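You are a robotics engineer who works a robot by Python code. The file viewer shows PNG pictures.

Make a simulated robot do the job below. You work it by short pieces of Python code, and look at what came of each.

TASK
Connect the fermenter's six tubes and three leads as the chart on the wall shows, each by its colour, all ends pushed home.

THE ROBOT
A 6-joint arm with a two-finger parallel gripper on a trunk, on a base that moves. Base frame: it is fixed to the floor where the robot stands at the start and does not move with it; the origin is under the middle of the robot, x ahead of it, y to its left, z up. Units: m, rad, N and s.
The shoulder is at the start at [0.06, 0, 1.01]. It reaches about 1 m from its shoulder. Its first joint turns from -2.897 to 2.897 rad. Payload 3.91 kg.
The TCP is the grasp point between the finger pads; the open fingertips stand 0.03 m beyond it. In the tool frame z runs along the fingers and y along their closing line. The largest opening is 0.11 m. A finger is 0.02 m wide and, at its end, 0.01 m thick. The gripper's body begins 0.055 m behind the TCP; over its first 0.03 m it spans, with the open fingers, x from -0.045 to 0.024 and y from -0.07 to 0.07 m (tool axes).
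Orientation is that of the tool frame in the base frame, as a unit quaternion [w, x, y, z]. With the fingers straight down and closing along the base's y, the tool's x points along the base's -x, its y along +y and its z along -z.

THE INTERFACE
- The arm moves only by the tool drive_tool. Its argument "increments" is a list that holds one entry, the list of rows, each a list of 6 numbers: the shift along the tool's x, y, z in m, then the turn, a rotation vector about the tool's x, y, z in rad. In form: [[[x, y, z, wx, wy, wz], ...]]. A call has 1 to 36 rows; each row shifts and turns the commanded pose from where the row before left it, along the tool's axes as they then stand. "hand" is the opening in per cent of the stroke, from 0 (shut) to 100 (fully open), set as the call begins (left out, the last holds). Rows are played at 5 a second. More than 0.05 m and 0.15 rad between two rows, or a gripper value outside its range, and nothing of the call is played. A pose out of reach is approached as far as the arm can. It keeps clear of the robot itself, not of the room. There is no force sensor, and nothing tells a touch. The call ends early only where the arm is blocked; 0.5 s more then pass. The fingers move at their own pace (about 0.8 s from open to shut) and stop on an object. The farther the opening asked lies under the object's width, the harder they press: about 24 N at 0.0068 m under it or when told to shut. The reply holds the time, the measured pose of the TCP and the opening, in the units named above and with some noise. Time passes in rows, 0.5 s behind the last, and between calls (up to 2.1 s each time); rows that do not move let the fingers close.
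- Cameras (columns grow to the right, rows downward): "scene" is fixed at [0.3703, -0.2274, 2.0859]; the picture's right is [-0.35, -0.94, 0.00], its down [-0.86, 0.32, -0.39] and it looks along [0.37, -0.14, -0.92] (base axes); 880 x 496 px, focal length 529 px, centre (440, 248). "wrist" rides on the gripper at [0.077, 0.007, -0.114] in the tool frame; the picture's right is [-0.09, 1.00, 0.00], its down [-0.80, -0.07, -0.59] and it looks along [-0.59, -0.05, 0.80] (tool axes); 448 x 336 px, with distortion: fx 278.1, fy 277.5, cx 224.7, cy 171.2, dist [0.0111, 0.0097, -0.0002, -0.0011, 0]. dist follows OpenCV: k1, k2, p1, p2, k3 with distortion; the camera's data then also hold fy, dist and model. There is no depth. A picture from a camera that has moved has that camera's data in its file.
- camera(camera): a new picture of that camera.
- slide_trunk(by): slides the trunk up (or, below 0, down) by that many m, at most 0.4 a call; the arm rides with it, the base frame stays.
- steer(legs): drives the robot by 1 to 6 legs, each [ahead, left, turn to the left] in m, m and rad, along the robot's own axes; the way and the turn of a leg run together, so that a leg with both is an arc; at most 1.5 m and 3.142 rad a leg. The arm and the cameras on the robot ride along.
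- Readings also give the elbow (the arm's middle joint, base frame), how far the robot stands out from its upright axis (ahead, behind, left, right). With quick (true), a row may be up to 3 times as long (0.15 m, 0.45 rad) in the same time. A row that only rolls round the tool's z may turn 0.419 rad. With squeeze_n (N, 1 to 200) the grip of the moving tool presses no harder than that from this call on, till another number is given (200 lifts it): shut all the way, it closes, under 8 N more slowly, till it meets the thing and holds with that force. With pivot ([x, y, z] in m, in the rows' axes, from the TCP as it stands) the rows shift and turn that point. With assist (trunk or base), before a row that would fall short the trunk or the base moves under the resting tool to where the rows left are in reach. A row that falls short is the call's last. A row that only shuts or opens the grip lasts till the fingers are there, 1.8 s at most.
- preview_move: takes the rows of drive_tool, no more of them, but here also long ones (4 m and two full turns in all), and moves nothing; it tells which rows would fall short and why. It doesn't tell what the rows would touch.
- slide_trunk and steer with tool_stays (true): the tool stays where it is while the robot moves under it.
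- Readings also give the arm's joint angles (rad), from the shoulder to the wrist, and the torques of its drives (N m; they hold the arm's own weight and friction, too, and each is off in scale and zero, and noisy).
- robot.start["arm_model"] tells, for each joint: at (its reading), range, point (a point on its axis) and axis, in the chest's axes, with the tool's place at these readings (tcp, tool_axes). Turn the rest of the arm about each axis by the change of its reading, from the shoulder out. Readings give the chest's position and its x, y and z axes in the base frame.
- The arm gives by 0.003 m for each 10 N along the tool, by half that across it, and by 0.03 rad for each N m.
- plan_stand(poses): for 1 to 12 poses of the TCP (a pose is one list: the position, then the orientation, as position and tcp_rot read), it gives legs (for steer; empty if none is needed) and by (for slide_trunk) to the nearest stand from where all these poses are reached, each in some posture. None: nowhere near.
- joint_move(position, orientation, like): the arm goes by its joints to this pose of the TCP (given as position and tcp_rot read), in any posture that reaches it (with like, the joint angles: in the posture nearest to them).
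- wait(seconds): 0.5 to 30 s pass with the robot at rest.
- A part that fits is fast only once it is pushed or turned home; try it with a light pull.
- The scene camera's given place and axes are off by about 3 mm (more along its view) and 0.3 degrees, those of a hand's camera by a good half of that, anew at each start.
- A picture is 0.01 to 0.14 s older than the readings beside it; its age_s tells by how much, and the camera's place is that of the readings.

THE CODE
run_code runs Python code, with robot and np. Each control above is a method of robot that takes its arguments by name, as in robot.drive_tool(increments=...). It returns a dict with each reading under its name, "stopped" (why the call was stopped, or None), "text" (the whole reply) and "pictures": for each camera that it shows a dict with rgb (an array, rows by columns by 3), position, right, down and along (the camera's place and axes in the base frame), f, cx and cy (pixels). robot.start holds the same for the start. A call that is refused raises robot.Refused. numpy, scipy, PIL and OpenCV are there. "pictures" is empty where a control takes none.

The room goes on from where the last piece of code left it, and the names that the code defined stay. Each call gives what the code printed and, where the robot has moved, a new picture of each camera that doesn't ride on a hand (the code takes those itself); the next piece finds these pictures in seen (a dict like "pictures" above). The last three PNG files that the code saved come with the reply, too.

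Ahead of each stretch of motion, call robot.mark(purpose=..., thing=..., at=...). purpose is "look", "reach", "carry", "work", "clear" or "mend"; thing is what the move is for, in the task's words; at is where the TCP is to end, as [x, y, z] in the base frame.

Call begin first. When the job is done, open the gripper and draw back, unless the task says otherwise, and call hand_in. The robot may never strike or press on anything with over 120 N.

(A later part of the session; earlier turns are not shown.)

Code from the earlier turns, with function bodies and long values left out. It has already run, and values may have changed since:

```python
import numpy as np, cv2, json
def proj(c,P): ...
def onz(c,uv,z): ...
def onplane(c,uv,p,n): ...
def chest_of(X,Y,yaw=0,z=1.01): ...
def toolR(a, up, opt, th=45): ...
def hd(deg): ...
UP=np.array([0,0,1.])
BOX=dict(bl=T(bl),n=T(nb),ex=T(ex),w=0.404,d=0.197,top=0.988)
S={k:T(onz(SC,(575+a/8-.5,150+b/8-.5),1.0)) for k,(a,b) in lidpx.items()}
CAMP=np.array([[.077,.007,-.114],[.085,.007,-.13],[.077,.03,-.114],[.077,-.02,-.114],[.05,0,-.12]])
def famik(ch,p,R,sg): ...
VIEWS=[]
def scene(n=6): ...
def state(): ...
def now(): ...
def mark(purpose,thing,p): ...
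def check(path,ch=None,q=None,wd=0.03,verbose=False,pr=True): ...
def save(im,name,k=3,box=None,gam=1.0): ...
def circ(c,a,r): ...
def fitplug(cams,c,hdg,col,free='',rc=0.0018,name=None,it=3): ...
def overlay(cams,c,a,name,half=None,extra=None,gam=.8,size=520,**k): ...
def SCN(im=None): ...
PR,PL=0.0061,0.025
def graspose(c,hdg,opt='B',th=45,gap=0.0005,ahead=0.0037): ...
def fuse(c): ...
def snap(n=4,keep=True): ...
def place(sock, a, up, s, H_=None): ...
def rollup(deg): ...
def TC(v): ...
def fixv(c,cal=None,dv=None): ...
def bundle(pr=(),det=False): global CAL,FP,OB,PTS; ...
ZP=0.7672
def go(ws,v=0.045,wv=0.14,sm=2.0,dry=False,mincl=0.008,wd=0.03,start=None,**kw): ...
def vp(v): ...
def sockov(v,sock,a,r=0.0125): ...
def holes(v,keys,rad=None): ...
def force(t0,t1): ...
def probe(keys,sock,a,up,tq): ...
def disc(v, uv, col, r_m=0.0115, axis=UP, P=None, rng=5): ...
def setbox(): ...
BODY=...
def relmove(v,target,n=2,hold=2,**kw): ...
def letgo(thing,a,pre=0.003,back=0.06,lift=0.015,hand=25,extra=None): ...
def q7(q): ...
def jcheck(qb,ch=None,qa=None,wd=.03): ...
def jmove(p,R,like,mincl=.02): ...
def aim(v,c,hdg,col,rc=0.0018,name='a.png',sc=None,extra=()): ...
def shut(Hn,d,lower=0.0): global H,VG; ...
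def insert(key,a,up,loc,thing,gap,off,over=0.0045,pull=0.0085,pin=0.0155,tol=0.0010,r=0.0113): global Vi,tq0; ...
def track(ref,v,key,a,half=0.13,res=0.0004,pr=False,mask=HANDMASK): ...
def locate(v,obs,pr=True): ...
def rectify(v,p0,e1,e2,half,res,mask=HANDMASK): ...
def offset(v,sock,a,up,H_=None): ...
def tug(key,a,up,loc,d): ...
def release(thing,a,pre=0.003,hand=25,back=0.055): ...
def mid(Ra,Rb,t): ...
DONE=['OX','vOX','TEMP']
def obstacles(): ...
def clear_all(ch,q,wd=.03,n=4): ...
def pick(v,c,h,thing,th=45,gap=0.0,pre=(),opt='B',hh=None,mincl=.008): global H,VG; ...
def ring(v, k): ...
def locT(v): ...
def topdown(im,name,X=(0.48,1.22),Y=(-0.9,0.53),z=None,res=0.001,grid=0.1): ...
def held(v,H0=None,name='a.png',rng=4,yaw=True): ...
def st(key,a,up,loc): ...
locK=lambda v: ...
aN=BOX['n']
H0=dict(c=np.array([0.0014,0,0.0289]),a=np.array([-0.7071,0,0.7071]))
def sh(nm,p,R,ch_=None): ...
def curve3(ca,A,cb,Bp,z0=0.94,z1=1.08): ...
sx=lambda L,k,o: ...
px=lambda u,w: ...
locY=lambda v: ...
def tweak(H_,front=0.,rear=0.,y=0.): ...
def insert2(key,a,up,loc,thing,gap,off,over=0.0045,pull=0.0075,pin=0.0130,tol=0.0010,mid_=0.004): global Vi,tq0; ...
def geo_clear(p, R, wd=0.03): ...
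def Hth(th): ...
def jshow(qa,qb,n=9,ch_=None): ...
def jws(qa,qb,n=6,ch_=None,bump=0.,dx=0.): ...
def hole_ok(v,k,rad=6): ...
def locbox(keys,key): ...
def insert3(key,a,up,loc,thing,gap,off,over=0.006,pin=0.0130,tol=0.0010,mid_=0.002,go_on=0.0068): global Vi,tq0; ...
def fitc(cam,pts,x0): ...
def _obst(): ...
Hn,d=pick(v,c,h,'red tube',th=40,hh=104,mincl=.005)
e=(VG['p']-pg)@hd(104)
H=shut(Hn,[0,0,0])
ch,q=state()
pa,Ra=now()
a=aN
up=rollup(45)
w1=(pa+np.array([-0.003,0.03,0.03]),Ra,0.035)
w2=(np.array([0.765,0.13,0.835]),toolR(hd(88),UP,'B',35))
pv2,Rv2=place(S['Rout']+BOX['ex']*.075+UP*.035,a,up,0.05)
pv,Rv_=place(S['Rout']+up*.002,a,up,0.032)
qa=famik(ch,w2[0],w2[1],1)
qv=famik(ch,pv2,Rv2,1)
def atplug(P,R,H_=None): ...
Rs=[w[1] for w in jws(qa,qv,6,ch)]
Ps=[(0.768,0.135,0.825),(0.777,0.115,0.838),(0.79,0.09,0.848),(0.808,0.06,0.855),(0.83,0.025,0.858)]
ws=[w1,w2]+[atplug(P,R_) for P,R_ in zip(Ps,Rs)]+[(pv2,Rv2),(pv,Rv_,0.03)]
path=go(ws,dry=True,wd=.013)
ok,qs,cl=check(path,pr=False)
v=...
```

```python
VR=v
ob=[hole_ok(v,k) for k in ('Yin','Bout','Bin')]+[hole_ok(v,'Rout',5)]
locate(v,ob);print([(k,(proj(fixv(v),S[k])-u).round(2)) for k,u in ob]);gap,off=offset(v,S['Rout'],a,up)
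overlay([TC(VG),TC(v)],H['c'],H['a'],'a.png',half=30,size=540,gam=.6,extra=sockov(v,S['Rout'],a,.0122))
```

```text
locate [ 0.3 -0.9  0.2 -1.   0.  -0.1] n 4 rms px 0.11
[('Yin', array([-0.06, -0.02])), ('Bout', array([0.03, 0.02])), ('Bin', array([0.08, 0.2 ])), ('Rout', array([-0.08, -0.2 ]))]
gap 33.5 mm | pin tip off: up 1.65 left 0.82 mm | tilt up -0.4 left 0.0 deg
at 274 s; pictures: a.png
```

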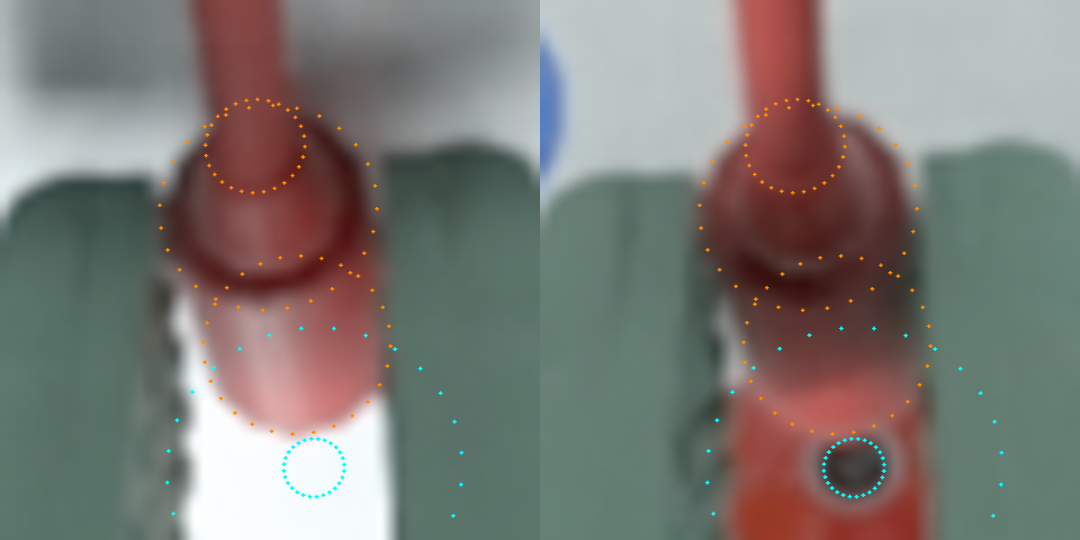

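```python
H=tweak(H,0,0,-0.0002);gap,off=offset(v,S['Rout'],a,up)
loc=locbox(['Yin','Bout','Bin'],'Rout')
gap,off=insert3('Rout',a,up,loc,'red tube',gap,off,over=0.007)
```

```text
gap 33.5 mm | pin tip off: up 1.65 left 0.62 mm | tilt up -0.4 left 0.0 deg
t 275.3 stop None tcp [ 0.8608 -0.0777  0.8424] w 0.0127 q [-0.337  1.011  1.744 -1.716  0.89   1.695] chest [ 0.2244 -0.1229  1.0095]
gap 13.0 mm | pin tip off: up -0.06 left -0.59 mm | tilt up -0.5 left -0.0 deg
t 276.3 stop None tcp [ 0.8669 -0.0761  0.8415] w 0.0127 q [-0.335  1.019  1.714 -1.693  0.888  1.663] chest [ 0.2241 -0.1222  1.0097]
gap 6.8 mm | pin tip off: up 0.03 left 0.02 mm | tilt up -0.9 left -0.0 deg
   force [14.6 -1.4 -2.3] along 14.7
t 277.2 stop None tcp [ 0.8714 -0.0769  0.8418] w 0.0127 q [-0.335  1.026  1.689 -1.662  0.887  1.628] chest [ 0.2233 -0.1221  1.0099]
gap 1.9 mm | pin tip off: up 0.16 left 0.31 mm | tilt up -1.5 left 0.0 deg
   force [24.3 -1.1 -1.9] along 24.3
commanded gap -7.0
at 277 s; pictures: scene, b.png
```

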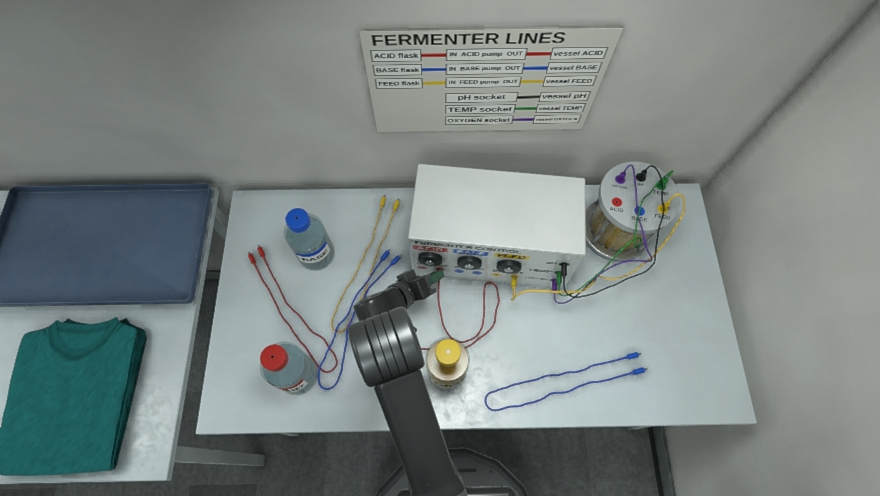

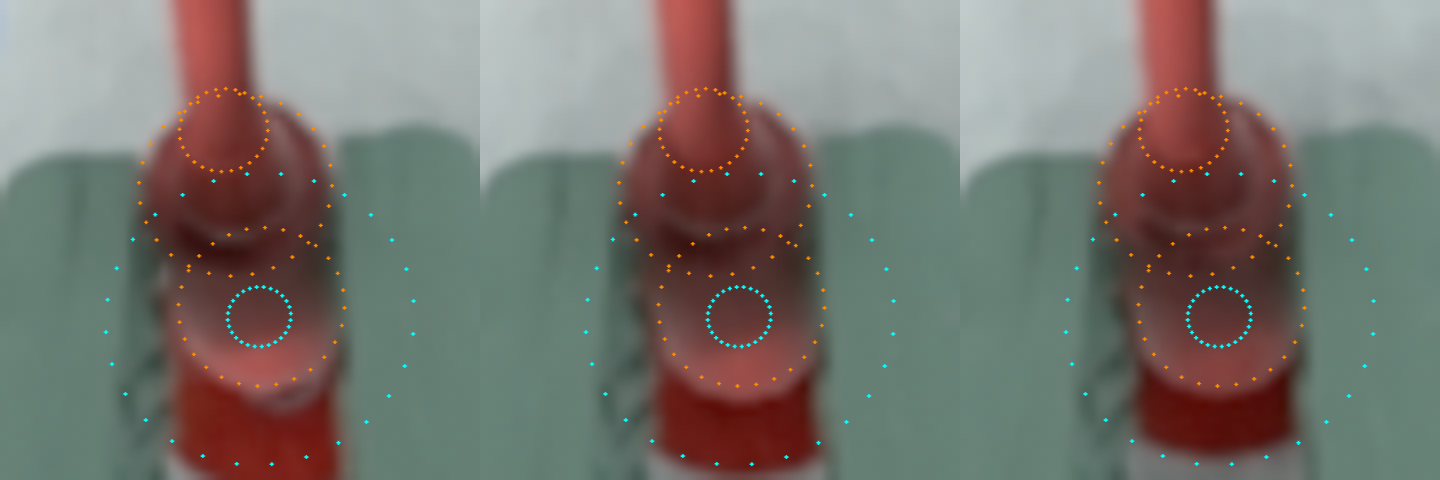

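```python
g1=tug('Rout',a,up,loc,0.0015)
overlay([TC(Vi[1]),TC(Vi[2]),TC(VIEWS[-1])],H['c'],H['a'],'b.png',half=30,size=480,gam=.6,extra=sockov(VIEWS[-1],S['Rout'],a,.0122))
```

```text
t 277.9 stop None tcp [ 0.8736 -0.0768  0.8423] w 0.0127 q [-0.333  1.028  1.686 -1.66   0.883  1.623] chest [ 0.2233 -0.122   1.0099]
gap 0.2 mm | pin tip off: up 0.05 left 0.12 mm | tilt up -1.5 left -0.1 deg
   force [26.1 -2.5 -2. ] along 26.3
at 278 s; pictures: scene, b.png
```

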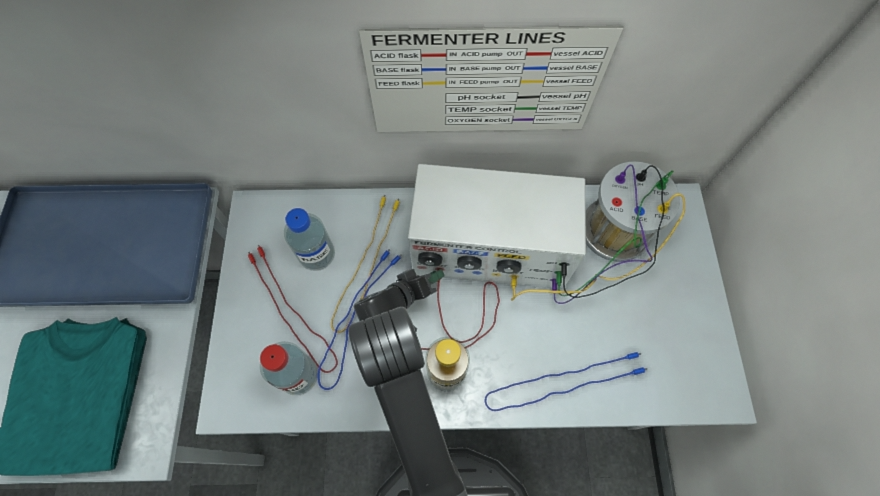

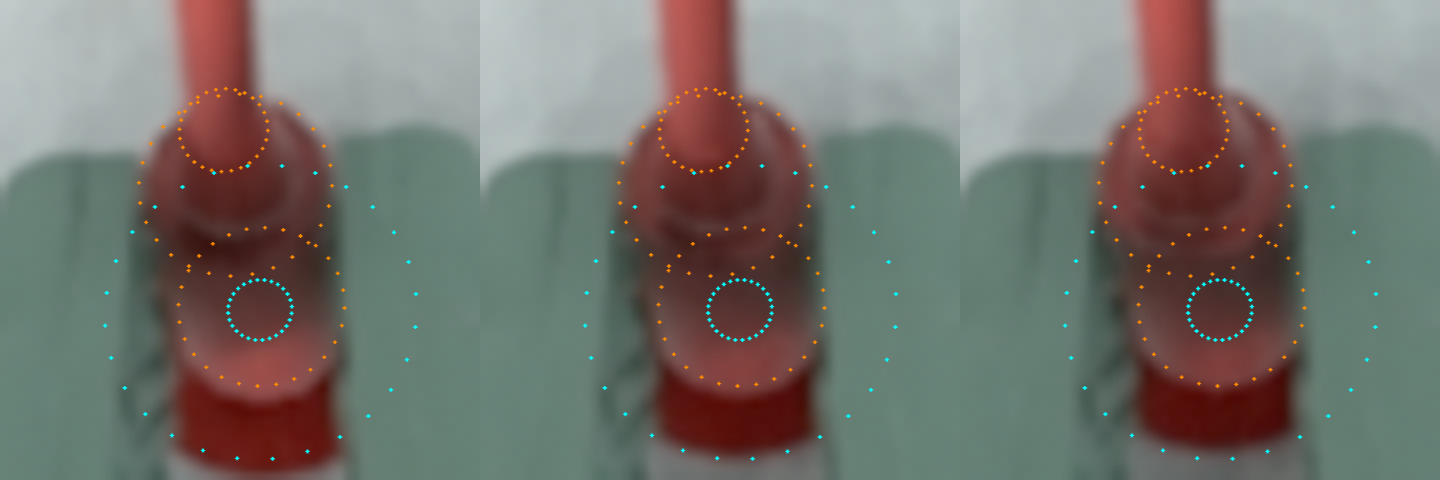

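```python
g2=tug('Rout',a,up,loc,-0.0104)
```

```text
t 278.8 stop None tcp [ 0.873  -0.0767  0.8414] w 0.0127 q [-0.33   1.023  1.705 -1.702  0.887  1.663] chest [ 0.2261 -0.1226  1.01  ]
gap 0.7 mm | pin tip off: up 0.48 left 0.20 mm | tilt up -0.4 left -0.1 deg
   force [-0.1 -0.4 -2.1] along -0.1
at 279 s; pictures: scene
```

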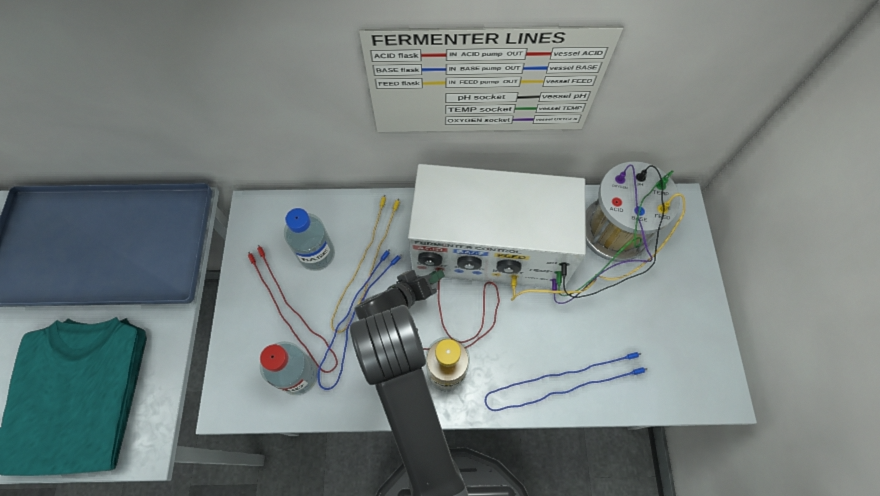

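```python
g2=tug('Rout',a,up,loc,-0.0015)
if g2<0.0015:
    DONE.append('Rout');letgo('red tube',a,pre=0.002,back=0.06,lift=0.0,hand=25);OB=obstacles()
    v=snap(8);locate(v,[hole_ok(v,k) for k in ('Yin','Bout','Bin')]);save(v['rgb'],'b.png',k=3,gam=.8)
    overlay([fixv(v)],S['Rout']-a*(PL/2+.0005),a,'a.png',half=30,size=600,gam=.7,r=.0062,rc=.0025,extra=[circ(S['Rout'],a,.0118)])
    overlay([fixv(VR)],S['Yout']-a*(PL/2+.0005),a,'c.png',half=30,size=600,gam=.7,r=.0062,rc=.0025,extra=[circ(S['Yout'],a,.0118)])
```

```text
t 279.5 stop None tcp [ 0.8728 -0.077   0.8414] w 0.0127 q [-0.326  1.019  1.712 -1.719  0.883  1.676] chest [ 0.2269 -0.1225  1.0102]
gap 0.5 mm | pin tip off: up 0.30 left 0.07 mm | tilt up -0.1 left 0.0 deg
   force [-6.7 -1.2  0.1] along -6.5
t 280.3 stop None tcp [ 0.8725 -0.0763  0.8416] w 0.0272 q [-0.33   1.021  1.707 -1.707  0.885  1.67 ] chest [ 0.226  -0.1227  1.0093]
rows 5 ok True minJ6 0.89 dq [0.04 0.03 0.02 0.04 0.01 0.01] clear (0.017, 'body/pumpR', 0) with fingers (0.009, 'fing/box', 0) end [-0.44  0.94  1.77 -1.59  0.93  1.64]
t 281.7 stop None tcp [ 0.8379 -0.0424  0.8718] w 0.0272 q [-0.438  0.939  1.775 -1.593  0.929  1.648] chest [ 0.226  -0.1225  1.0093]
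  err mm [ 0.1 -1.3 -2. ] mrad [-1.1  1.3  0.4]
locate [-0.3  0.2 -0.1  0.2  0.1 -0.5] n 3 rms px 0.02
at 282 s; pictures: scene, b.png, a.png, c.png
```

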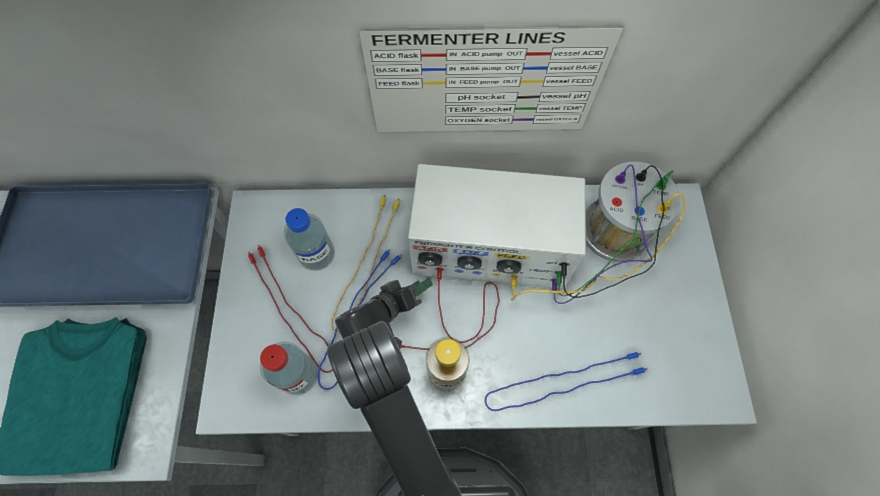

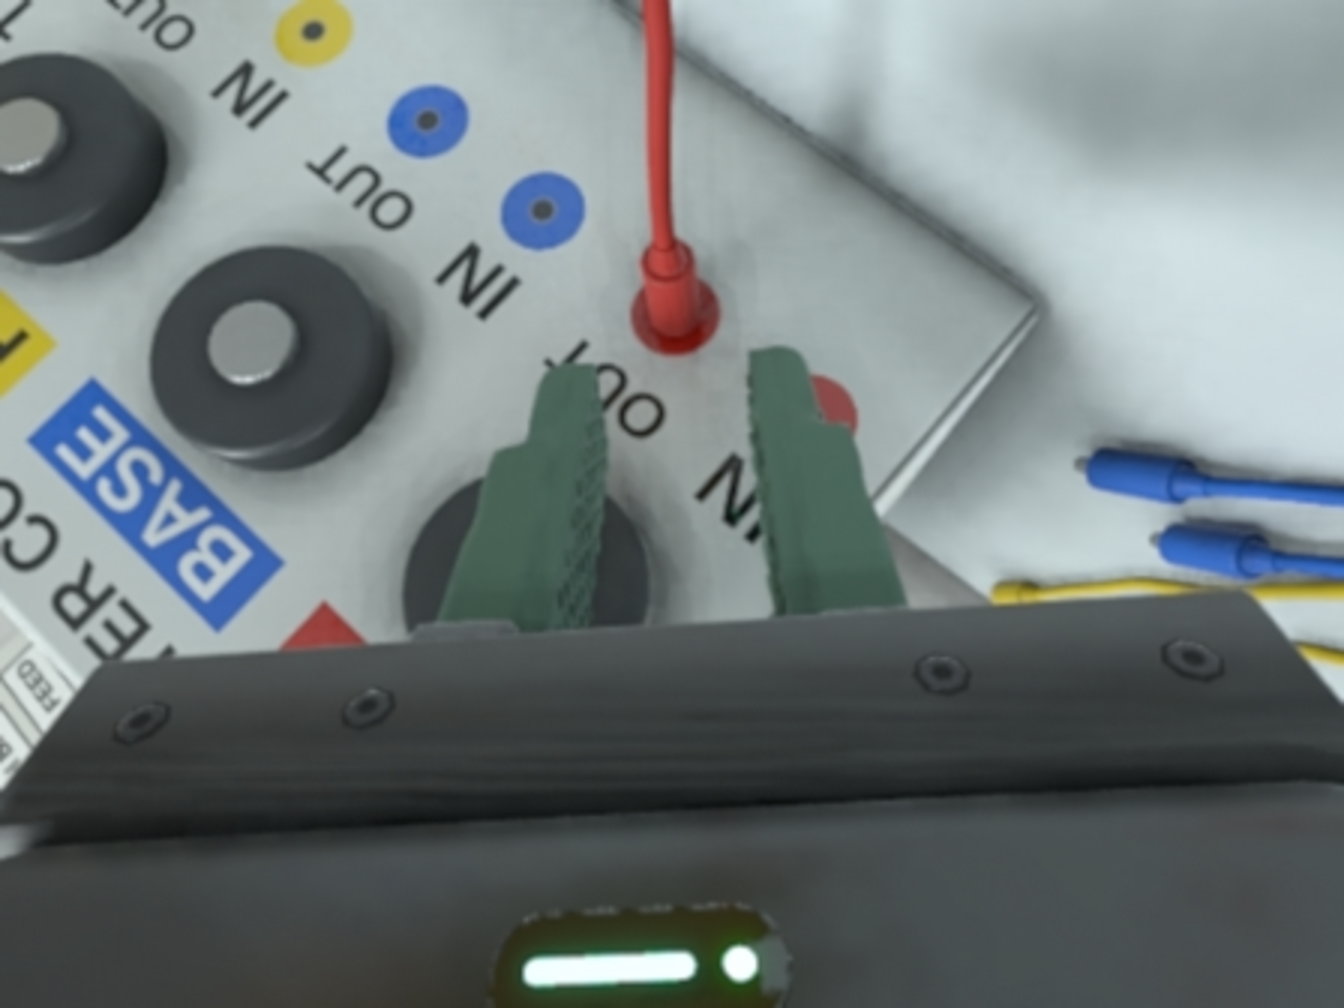

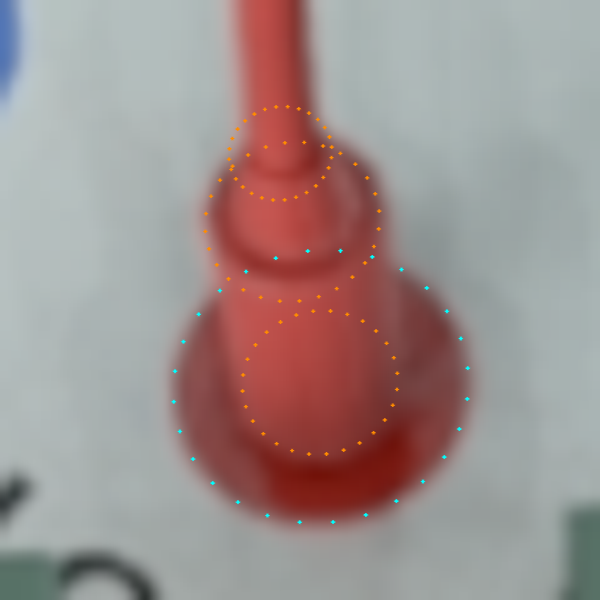

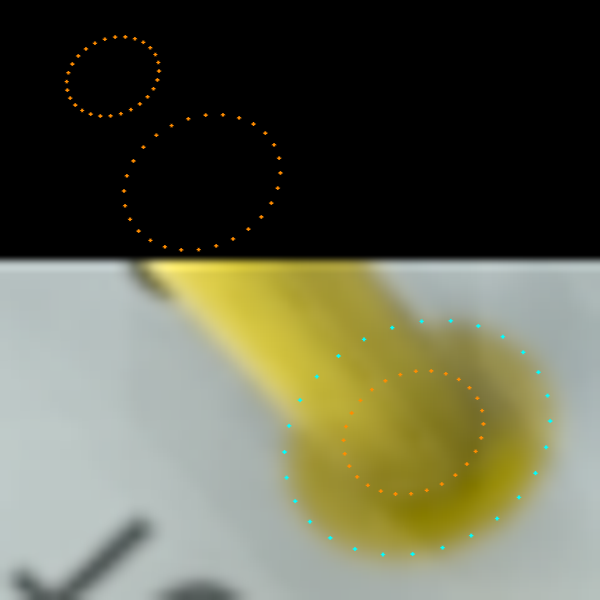

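```python
sc=scene(10);save(sc,'a.png',k=8,box=(360,260,520,400),gam=.8);SS=SCN(sc)
print(onz(SS,np.array([402.,344.]),ZP),onz(SS,np.array([425.,349.]),ZP))
```

```text
[ 0.7246 -0.0004  0.7672] [ 0.7107 -0.0581  0.7672]
at 282 s; pictures: a.png
```

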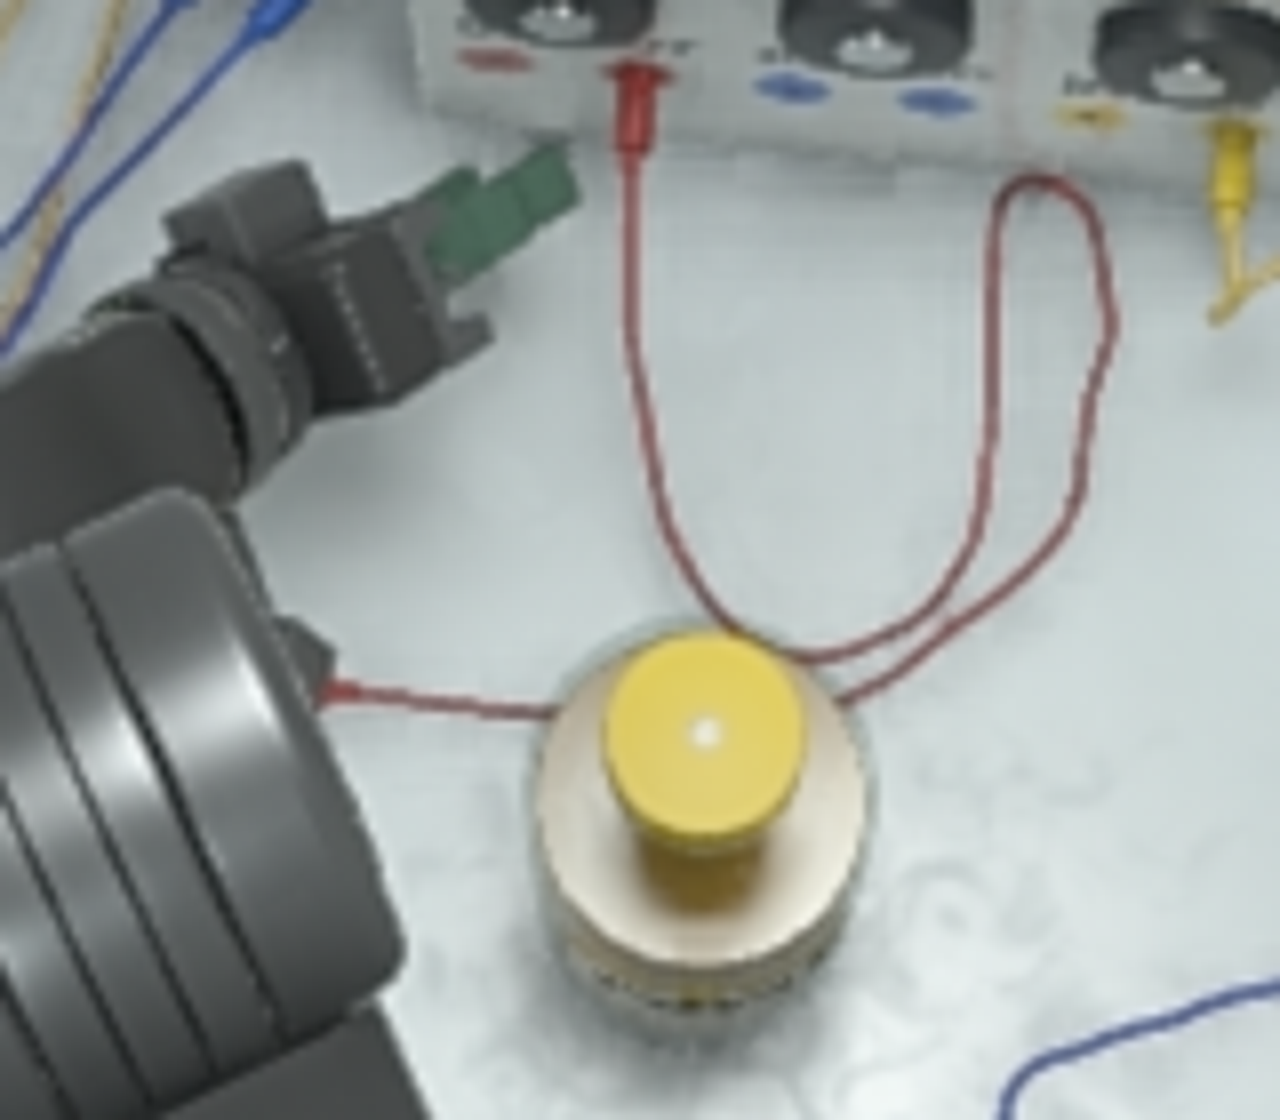

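```python
cam=TC(v)
for u in ((100,665),(1245,591)):
    print(onplane(cam,px(*u),np.array([0.024,0,0]),np.array([1.,0,0])),onplane(cam,px(*u),np.array([0,0,-.055]),np.array([0,0,1.])))
cB=onz(SS,np.array([402.,346.4]),ZP)+hd(85)*0.018;print(cB)
BODY0=BODY.copy()
def geo2(p,R,wy=0.058):
    P=BODY0*np.array([1,wy/0.073,1]);out=[]
    for g,P,r in (('body',p+P@R.T,0),('cam',p+CAMP@R.T,.02),('wrist',p-np.linspace(.15,.25,5)[:,None]*R[:,2],.048)):
        for k,f in OB.items(): out.append((round(float(f(P).min()-r),3),g+'/'+k))
    return sorted(out)[:2]
for th_ in (45,35,25,15,5):
    print(th_,*['%d:%s'%(hh,geo2(*graspose(cB,hh,'B',th_))[0]) for hh in (85,100,108,115,125)])
```

```text
[ 0.024  -0.0523 -0.0576] [ 0.0215 -0.0551 -0.055 ]
[ 0.024   0.0531 -0.0575] [ 0.0216  0.0551 -0.055 ]
[0.7201 0.0174 0.7672]
45 85:(-0.048, 'wrist/fY') 100:(-0.024, 'body/fY') 108:(-0.01, 'body/fY') 115:(0.001, 'body/fY') 125:(0.008, 'wrist/pumpB')
35 85:(-0.046, 'cam/fY') 100:(-0.025, 'body/fY') 108:(-0.01, 'body/fY') 115:(0.002, 'body/fY') 125:(0.015, 'body/fY')
25 85:(-0.05, 'cam/fY') 100:(-0.015, 'cam/fY') 108:(-0.008, 'body/fY') 115:(0.002, 'body/fY') 125:(0.015, 'body/fY')
15 85:(-0.042, 'cam/fY') 100:(-0.017, 'cam/fY') 108:(-0.002, 'cam/fY') 115:(0.007, 'body/fY') 125:(0.016, 'body/fY')
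5 85:(-0.023, 'cam/fY') 100:(-0.012, 'cam/fY') 108:(-0.001, 'cam/fY') 115:(0.009, 'cam/fY') 125:(0.022, 'body/fY')
at 282 s; pictures: none, as the robot has not moved
```

```python
BODY=BODY0*np.array([1,0.058/0.073,1])
pg,Rg=graspose(cB,118,'B',42,gap=0);ph=pg+UP*.055
ch,q=state();pa,Ra=now();qh=famik(ch,ph+UP*.05,Rg,1)
Rs=[w[1] for w in jws(q,qh,6,ch)]
Ps=[(0.815,-0.005,0.895),(0.795,0.02,0.91),(0.775,0.035,0.915),(0.755,0.04,0.912),(0.738,0.03,0.90)]
ws=[(np.array(P),R_) for P,R_ in zip(Ps,Rs)]+[(ph+UP*.025+hd(118)*.008,Rg),(ph,Rg,0.025)]
path=go(ws,dry=True);ok,qs,cl=check(path,pr=False)
for (p_,R_),q_ in list(zip(path,qs))[::3]: print(p_.round(3),q_.round(2),clear_all(ch,q_,n=2))
print(clear_all(ch,famik(ch,pg,Rg,1),n=4))
```

```text
rows 27 ok True minJ6 0.93 dq [0.04 0.03 0.07 0.19 0.08 0.23] clear (0.007, 'body/fY', 24) with fingers (0.007, 'body/fY', 24) end [-0.1   0.91  1.42  0.72  1.23 -2.35]
[ 0.838 -0.042  0.871] [-0.44  0.94  1.78 -1.59  0.93  1.65] [(0.023, 'fing/pumpR'), (0.038, 'cam/fY')]
[ 0.824 -0.02   0.886] [-0.53  0.92  1.66 -1.2   1.03  1.17] [(0.036, 'fing/pumpR'), (0.056, 'fore/fR')]
[0.805 0.007 0.902] [-0.59  0.92  1.47 -0.79  1.23  0.59] [(0.036, 'fore/fR'), (0.038, 'wrist/fR')]
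[0.789 0.025 0.912] [-0.58  0.92  1.32 -0.5   1.39  0.12] [(0.065, 'fore/fR'), (0.067, 'wrist/fR')]
[0.773 0.035 0.915] [-0.53  0.9   1.24 -0.25  1.48 -0.3 ] [(0.094, 'body/box'), (0.102, 'body/pumpR')]
[0.758 0.039 0.912] [-0.46  0.87  1.24 -0.01  1.46 -0.7 ] [(0.081, 'body/box'), (0.092, 'body/pumpR')]
[0.746 0.035 0.906] [-0.38  0.83  1.29  0.2   1.38 -1.13] [(0.071, 'body/box'), (0.077, 'cam/fY')]
[0.736 0.026 0.894] [-0.27  0.82  1.35  0.42  1.31 -1.61] [(0.049, 'cam/fY'), (0.052, 'body/fY')]
[0.728 0.012 0.875] [-0.15  0.84  1.43  0.65  1.25 -2.14] [(0.012, 'body/fY'), (0.03, 'cam/fY')]
[0.729 0.001 0.845] [-0.1   0.91  1.42  0.72  1.23 -2.35] [(0.007, 'body/fY'), (0.026, 'wrist/fY')]
[(0.001, 'fing/table'), (0.006, 'body/fY'), (0.021, 'wrist/fY'), (0.024, 'fore/pumpR')]
at 282 s; pictures: none, as the robot has not moved
```

```python
mark('reach','red tube',pg);go(ws,hold=1,mincl=.005)
v=snap(6);save(v['rgb'],'b.png',k=3,gam=.8);sc=scene(8);save(sc,'c.png',k=8,box=(360,280,480,380),gam=.8)
c,h=fitplug([fixv(v)],cB,85,'R',rc=.0025,name='a.png')
```

```text
rows 27 ok True minJ6 0.93 dq [0.04 0.03 0.07 0.19 0.08 0.23] clear (0.007, 'body/fY', 24) with fingers (0.007, 'body/fY', 24) end [-0.1   0.91  1.42  0.72  1.23 -2.35]
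t 287.4 stop None tcp [0.7314 0.0017 0.844 ] w 0.0272 q [-0.101  0.913  1.417  0.716  1.236 -2.351] chest [ 0.2262 -0.1231  1.0093]
  err mm [ 2.7  0.  -0.4] mrad [-0.6 -1.4  0.2]
plug [0.7228 0.0163 0.7672] hdg 82.3 r,L [0.0065 0.025 ] pitch 0.0 rms 0.131
at 287 s; pictures: scene, b.png, c.png, a.png
```

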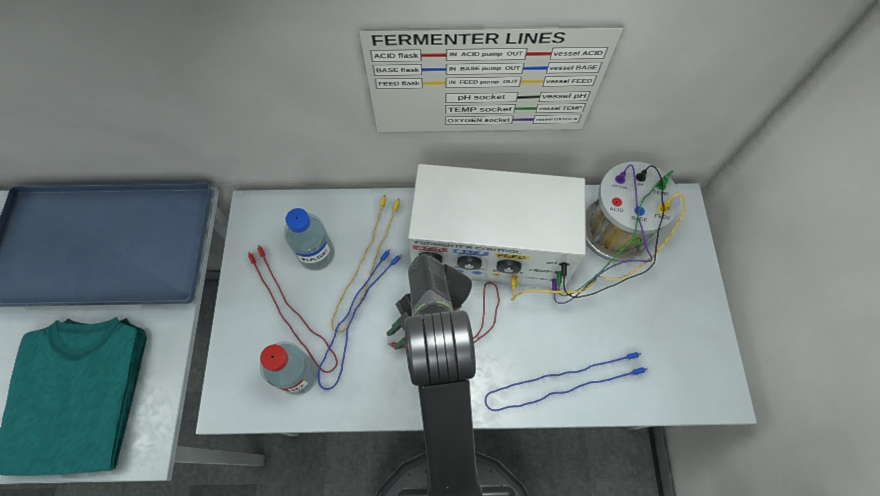

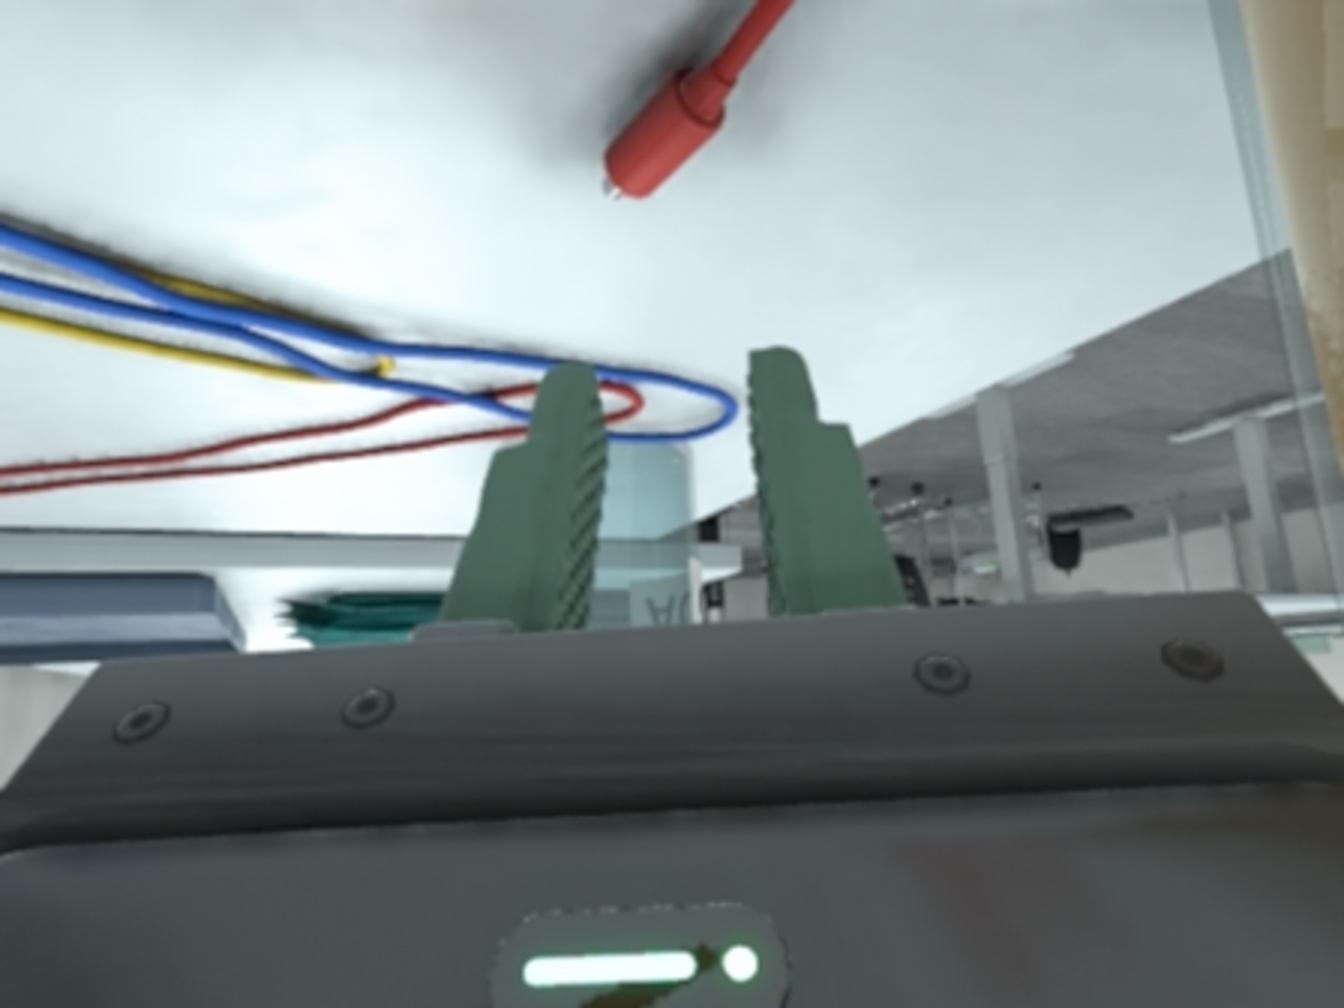

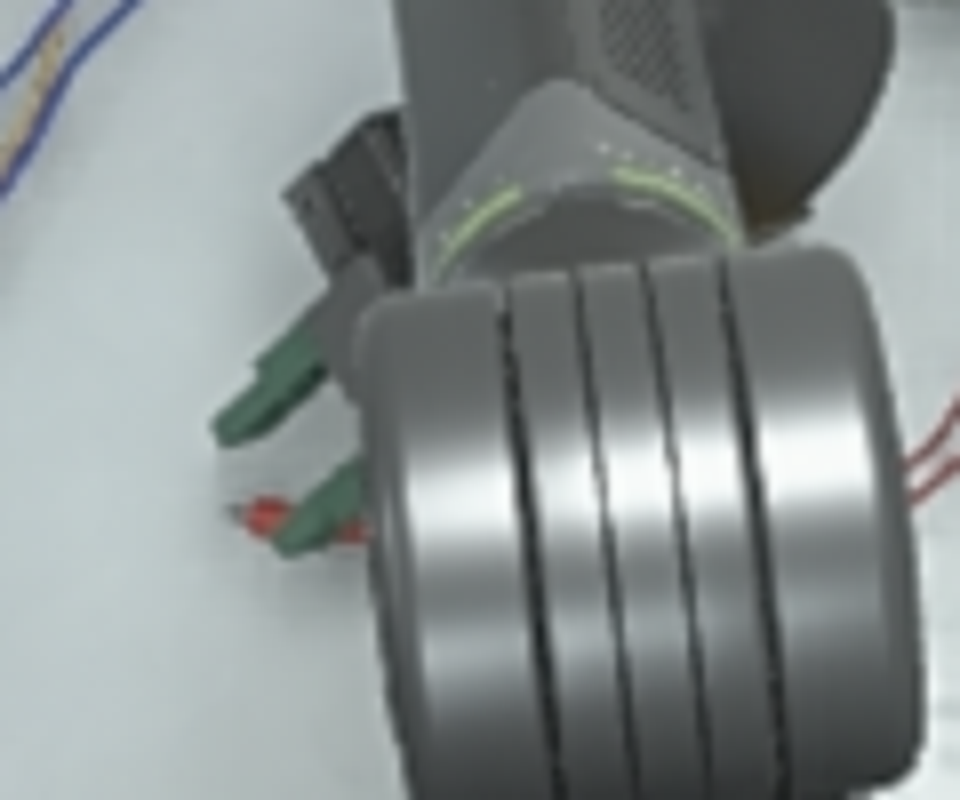

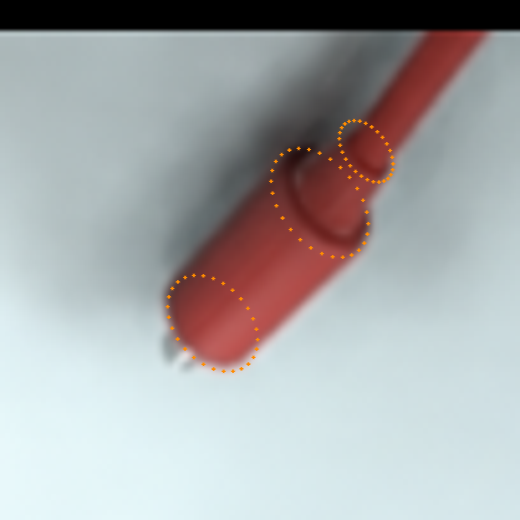

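```python
cc=c+hd(115)*0.003;pg,Rg=graspose(cc,115,'B',42,gap=0);mark('reach','red tube',pg)
go([(pg+UP*.015,Rg,0.025),(pg,Rg,0.01)],hold=2,start=vp(v),mincl=.003,hand=31,wd=.034)
VG=snap(6);c3,h3=fitplug([fixv(VG)],c,h,'R',rc=.0025,name='a.png');print(VG['p']-pg)
```

```text
rows 6 ok True minJ6 1.13 dq [0.   0.03 0.01 0.02 0.03 0.02] clear (0.004, 'body/fY', 2) with fingers (0.001, 'fing/table', 5) end [-0.09  1.02  1.42  0.77  1.13 -2.4 ]
t 289.1 stop None tcp [0.7269 0.0018 0.7906] w 0.0345 q [-0.094  1.012  1.426  0.766  1.138 -2.405] chest [ 0.2262 -0.1232  1.0093]
  err mm [-2.3 -1.1  1.3] mrad [-2.1  2.3  6.1]
plug [0.722  0.0151 0.7672] hdg 84.3 r,L [0.0065 0.025 ] pitch 0.0 rms 0.154
[-0.0023 -0.0011  0.0013]
at 289 s; pictures: scene, a.png
```

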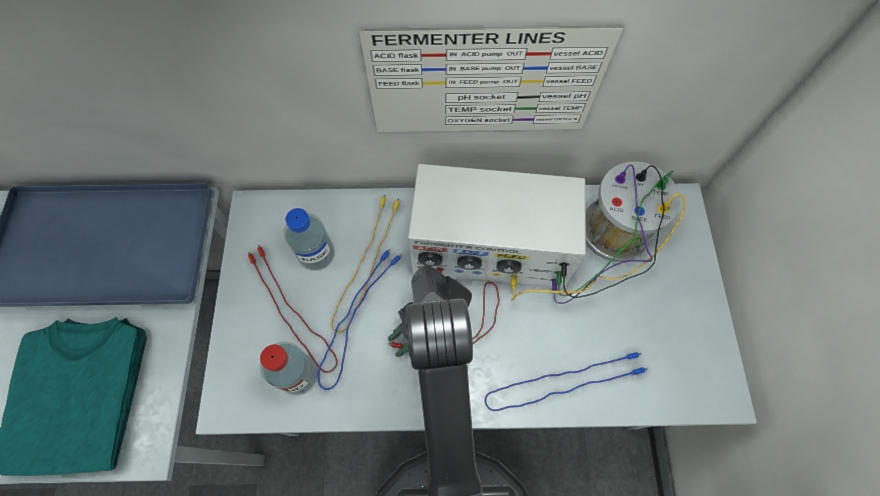

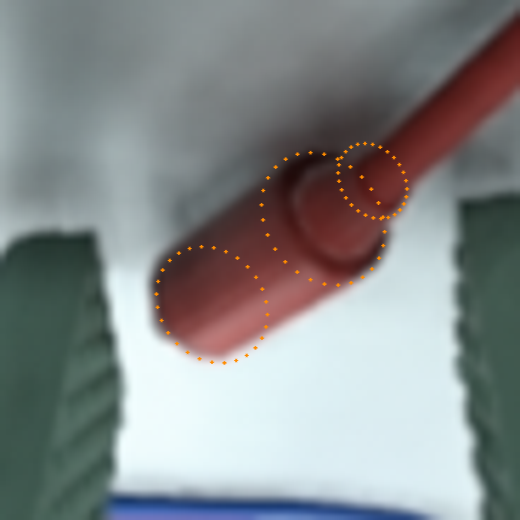

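```python
Hn=Hth(42);H=shut(Hn,np.array([0.0012,0.0003,-0.001]));sc=scene(10);save(sc,'c.png',k=14,box=(375,320,425,365),gam=.8)
```

```text
t 289.6 stop None tcp [0.7285 0.0022 0.79  ] w 0.0345 q [-0.094  1.014  1.422  0.764  1.138 -2.405] chest [ 0.2263 -0.1231  1.0093]
t 291.0 stop None tcp [0.7283 0.003  0.7908] w 0.0118 q [-0.093  1.012  1.424  0.77   1.136 -2.4  ] chest [ 0.2262 -0.1232  1.0093]
front shift up -1.20 y -0.36 | rear up -1.12 y 0.06 mm
held {'c': array([ 0.0019, -0.0001,  0.0301]), 'a': array([-0.741 , -0.0103,  0.6714])} angle to z -47.8
at 291 s; pictures: scene, b.png, c.png
```

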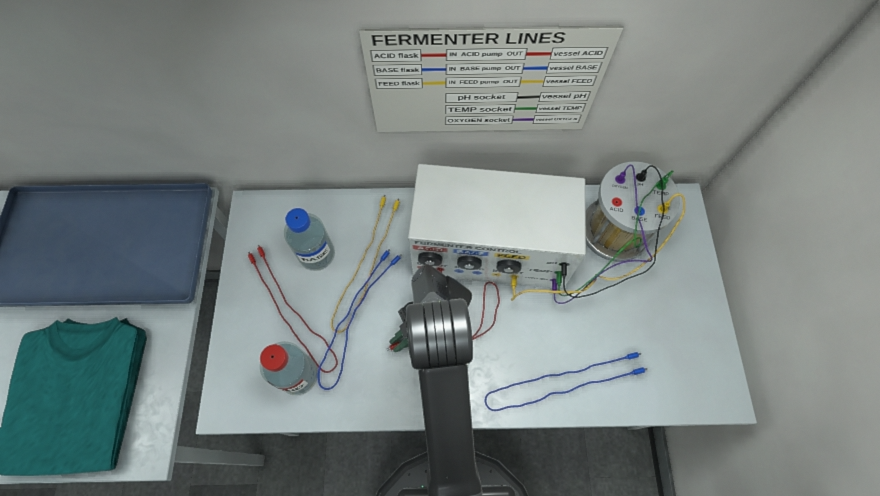

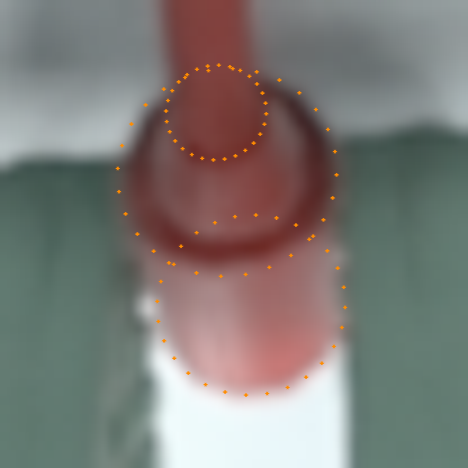

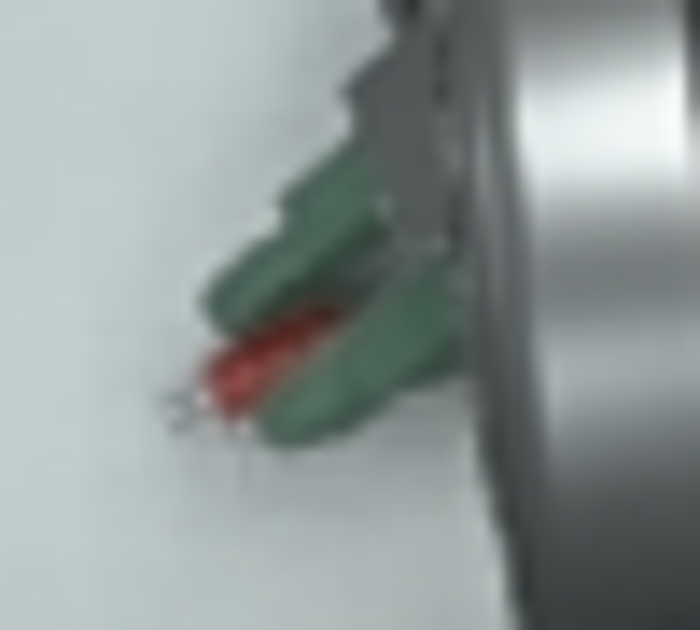

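```python
pa,Ra=vp(VG);SS=SCN(sc);cw=pa+Ra@H['c'];aw=Ra@H['a']
F=pa+np.array([[sx_*0.01,sy*(0.006+d_),0.03] for sx_ in (-1,1) for sy in (-1,1) for d_ in (0,0.005,0.01)])@Ra.T
overlay([SS],cw,aw,'a.png',half=14,size=700,gam=.8,extra=[F,np.array([cw+aw*(PL/2+k*0.005) for k in range(4)])])
```

```text
at 291 s; pictures: a.png
```

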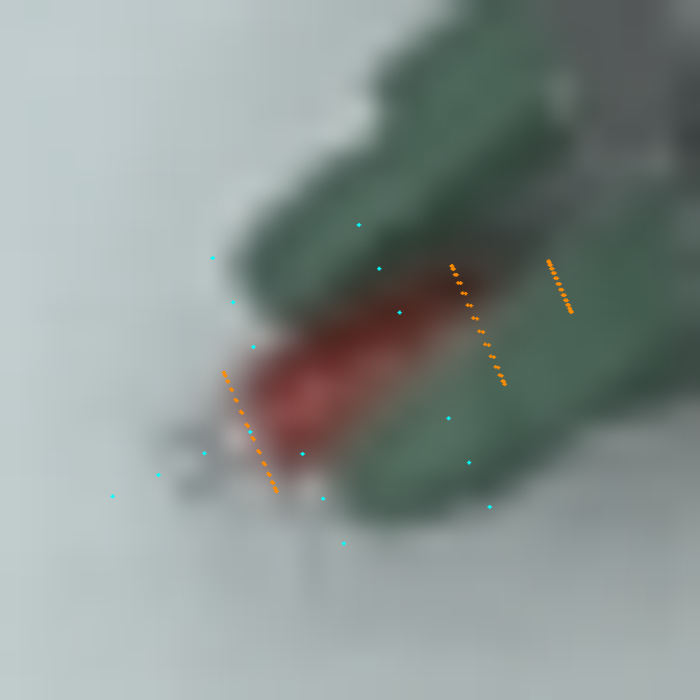

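```python
cb1=np.array([0.645,-0.585,ZP]);cb2=np.array([0.685,-0.575,ZP])
for X,Y in ((0.225,-0.38),(0.225,-0.44),(0.16,-0.40),(0.16,-0.46)):
    c_=chest_of(X,Y);print('stand',X,Y)
    for nm,(p_,R_) in [('vR%d s%d'%(y,s_*1000),place(S['vR'],-UP,hd(y),s_)) for y in (158,166) for s_ in (0,0.05)]+[('blue',graspose(cb1,-80)),('vB200',place(S['vB'],-UP,hd(200),0,H0)),('Bout',place(S['Bout'],aN,rollup(-45),0.0,Hth(42)))]:
        q_=famik(c_,p_,R_,1);print('  ',nm,None if q_ is None else (q_.round(2),clear_all(c_,q_,n=2)))
```

```text
stand 0.225 -0.38
   vR158 s0 (array([ 0.09,  0.82,  1.4 , -1.11,  0.24, -1.85]), [(0.004, 'fing/vessel'), (0.006, 'body/box')])
   vR158 s50 (array([ 0.06,  0.76,  1.32, -0.76,  0.35, -2.2 ]), [(0.052, 'body/box'), (0.054, 'fing/box')])
   vR166 s0 (array([ 0.1 ,  0.81,  1.37, -0.72,  0.17, -2.34]), [(0.004, 'fing/vessel'), (0.014, 'body/box')])
   vR166 s50 (array([ 0.08,  0.75,  1.29, -0.42,  0.31, -2.64]), [(0.054, 'fing/vessel'), (0.056, 'body/box')])
   blue None
   vB200 (array([0.35, 0.84, 1.04, 0.73, 0.76, 2.03]), [(0.004, 'fing/vessel'), (0.018, 'fing/plug_vY')])
   Bout (array([-0.09,  0.94,  1.63,  2.35,  0.54, -1.69]), [(0.004, 'fing/box'), (0.008, 'body/pumpY')])
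stand 0.225 -0.44
   vR158 s0 (array([-0.  ,  0.81,  1.42, -1.21,  0.3 , -1.69]), [(0.004, 'fing/vessel'), (0.006, 'body/box')])
   vR158 s50 (array([-0.04,  0.75,  1.35, -0.91,  0.39, -2.  ]), [(0.052, 'body/box'), (0.054, 'fing/box')])
   vR166 s0 (array([ 0.03,  0.8 ,  1.44, -1.13,  0.18, -1.89]), [(0.004, 'fing/vessel'), (0.014, 'body/box')])
   vR166 s50 (array([-0.01,  0.73,  1.35, -0.68,  0.3 , -2.32]), [(0.054, 'fing/vessel'), (0.056, 'body/box')])
   blue None
   vB200 (array([0.25, 0.8 , 1.12, 0.71, 0.66, 2.09]), [(0.004, 'fing/vessel'), (0.018, 'fing/plug_vY')])
   Bout (array([-0.21,  0.96,  1.61,  2.52,  0.5 , -1.78]), [(0.004, 'fing/box'), (0.008, 'body/pumpY')])
stand 0.16 -0.4
   vR158 s0 (array([ 0.02,  0.94,  1.12, -0.79,  0.38, -2.16]), [(0.004, 'fing/vessel'), (0.006, 'body/box')])
   vR158 s50 (array([ 0.01,  0.89,  1.05, -0.62,  0.48, -2.33]), [(0.052, 'body/box'), (0.054, 'fing/box')])
   vR166 s0 (array([ 0.04,  0.93,  1.11, -0.5 ,  0.32, -2.54]), [(0.004, 'fing/vessel'), (0.014, 'body/box')])
   vR166 s50 (array([ 0.04,  0.87,  1.04, -0.38,  0.43, -2.67]), [(0.054, 'fing/vessel'), (0.056, 'body/box')])
   blue (array([ 0.07,  0.99,  2.01, -1.67,  0.76,  2.94]), [(0.001, 'fing/table'), (0.035, 'cam/table')])
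   vB200 (array([0.28, 0.95, 0.83, 0.63, 0.78, 2.18]), [(0.004, 'fing/vessel'), (0.018, 'fing/plug_vY')])
   Bout (array([-0.14,  1.  ,  1.41,  2.17,  0.42, -1.45]), [(0.004, 'fing/box'), (0.008, 'body/pumpY')])
stand 0.16 -0.46
   vR158 s0 (array([-0.06,  0.94,  1.15, -0.9 ,  0.42, -1.99]), [(0.004, 'fing/vessel'), (0.006, 'body/box')])
   vR158 s50 (array([-0.08,  0.88,  1.08, -0.73,  0.52, -2.17]), [(0.052, 'body/box'), (0.054, 'fing/box')])
   vR166 s0 (array([-0.04,  0.92,  1.16, -0.71,  0.33, -2.28]), [(0.004, 'fing/vessel'), (0.014, 'body/box')])
   vR166 s50 (array([-0.05,  0.86,  1.09, -0.54,  0.44, -2.46]), [(0.054, 'fing/vessel'), (0.056, 'body/box')])
   blue (array([-0.11,  0.99,  2.01, -1.49,  0.79,  2.94]), [(0.001, 'fing/table'), (0.035, 'cam/table')])
   vB200 (array([0.19, 0.91, 0.92, 0.6 , 0.7 , 2.25]), [(0.004, 'fing/vessel'), (0.018, 'fing/plug_vY')])
   Bout (array([-0.24,  1.02,  1.37,  2.32,  0.35, -1.53]), [(0.004, 'fing/box'), (0.008, 'body/pumpY')])
at 291 s; pictures: none, as the robot has not moved
```

```python
for X,Y in ((0.12,-0.36),(0.08,-0.36),(0.08,-0.42),(0.04,-0.36)):
    c_=chest_of(X,Y);print('stand',X,Y)
    for nm,(p_,R_) in [('vR%d s%d'%(y,s_*1000),place(S['vR'],-UP,hd(y),s_)) for y in (162,) for s_ in (0,0.09)]+[('blue',graspose(cb1,-80)),('vB190',place(S['vB'],-UP,hd(190),0.05,H0)),('Bout',place(S['Bout'],aN,rollup(-48),0.0,Hth(42)))]:
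        q_=famik(c_,p_,R_,1);print('  ',nm,None if q_ is None else (q_.round(2),clear_all(c_,q_,n=2)))
```

```text
stand 0.12 -0.36
   vR162 s0 (array([ 0.08,  1.04,  0.88, -0.42,  0.44, -2.61]), [(0.004, 'fing/vessel'), (0.01, 'body/box')])
   vR162 s90 (array([ 0.07,  0.96,  0.75, -0.3 ,  0.63, -2.75]), [(0.074, 'fing/box'), (0.089, 'fing/plug_vOX')])
   blue (array([ 0.15,  1.01,  1.88, -1.64,  0.74,  2.79]), [(0.001, 'fing/table'), (0.035, 'cam/table')])
   vB190 (array([0.28, 1.  , 0.63, 0.43, 0.83, 2.51]), [(0.028, 'fing/plug_vY'), (0.054, 'fing/vessel')])
   Bout (array([-0.07,  1.04,  1.29,  1.94,  0.46, -1.22]), [(0.004, 'fing/box'), (0.008, 'body/pumpY')])
stand 0.08 -0.36
   vR162 s0 (array([ 0.07,  1.14,  0.65, -0.35,  0.56, -2.69]), [(0.004, 'fing/vessel'), (0.01, 'body/box')])
   vR162 s90 (array([ 0.07,  1.08,  0.51, -0.27,  0.75, -2.79]), [(0.074, 'fing/box'), (0.089, 'fing/plug_vOX')])
   blue (array([ 0.12,  1.05,  1.76, -1.51,  0.74,  2.65]), [(0.001, 'fing/table'), (0.035, 'cam/table')])
   vB190 (array([0.26, 1.11, 0.42, 0.39, 0.91, 2.58]), [(0.028, 'fing/plug_vY'), (0.054, 'fing/vessel')])
   Bout (array([-0.08,  1.09,  1.14,  1.77,  0.43, -1.02]), [(0.004, 'fing/box'), (0.008, 'body/pumpY')])
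stand 0.08 -0.42
   vR162 s0 (array([-0.01,  1.12,  0.71, -0.47,  0.55, -2.53]), [(0.004, 'fing/vessel'), (0.01, 'body/box')])
   vR162 s90 (array([-0.01,  1.06,  0.57, -0.36,  0.74, -2.66]), [(0.074, 'fing/box'), (0.089, 'fing/plug_vOX')])
   blue (array([-0.02,  1.04,  1.77, -1.39,  0.79,  2.67]), [(0.001, 'fing/table'), (0.035, 'cam/table')])
   vB190 (array([0.18, 1.06, 0.53, 0.34, 0.83, 2.65]), [(0.028, 'fing/plug_vY'), (0.054, 'fing/vessel')])
   Bout (array([-0.18,  1.1 ,  1.11,  1.83,  0.35, -1.01]), [(0.004, 'fing/box'), (0.008, 'body/pumpY')])
stand 0.04 -0.36
   vR162 s0 (array([ 0.07,  1.28,  0.36, -0.28,  0.71, -2.77]), [(0.004, 'fing/vessel'), (0.01, 'body/box')])
   vR162 s90 (array([ 0.06,  1.26,  0.14, -0.23,  0.94, -2.85]), [(0.074, 'fing/box'), (0.089, 'fing/plug_vOX')])
   blue (array([ 0.1 ,  1.08,  1.62, -1.39,  0.76,  2.52]), [(0.001, 'fing/table'), (0.035, 'cam/table')])
   vB190 (array([0.25, 1.28, 0.09, 0.34, 1.06, 2.67]), [(0.028, 'fing/plug_vY'), (0.054, 'fing/vessel')])
   Bout (array([-0.1 ,  1.15,  1.  ,  1.57,  0.4 , -0.79]), [(0.004, 'fing/box'), (0.008, 'body/pumpY')])
at 291 s; pictures: none, as the robot has not moved
```

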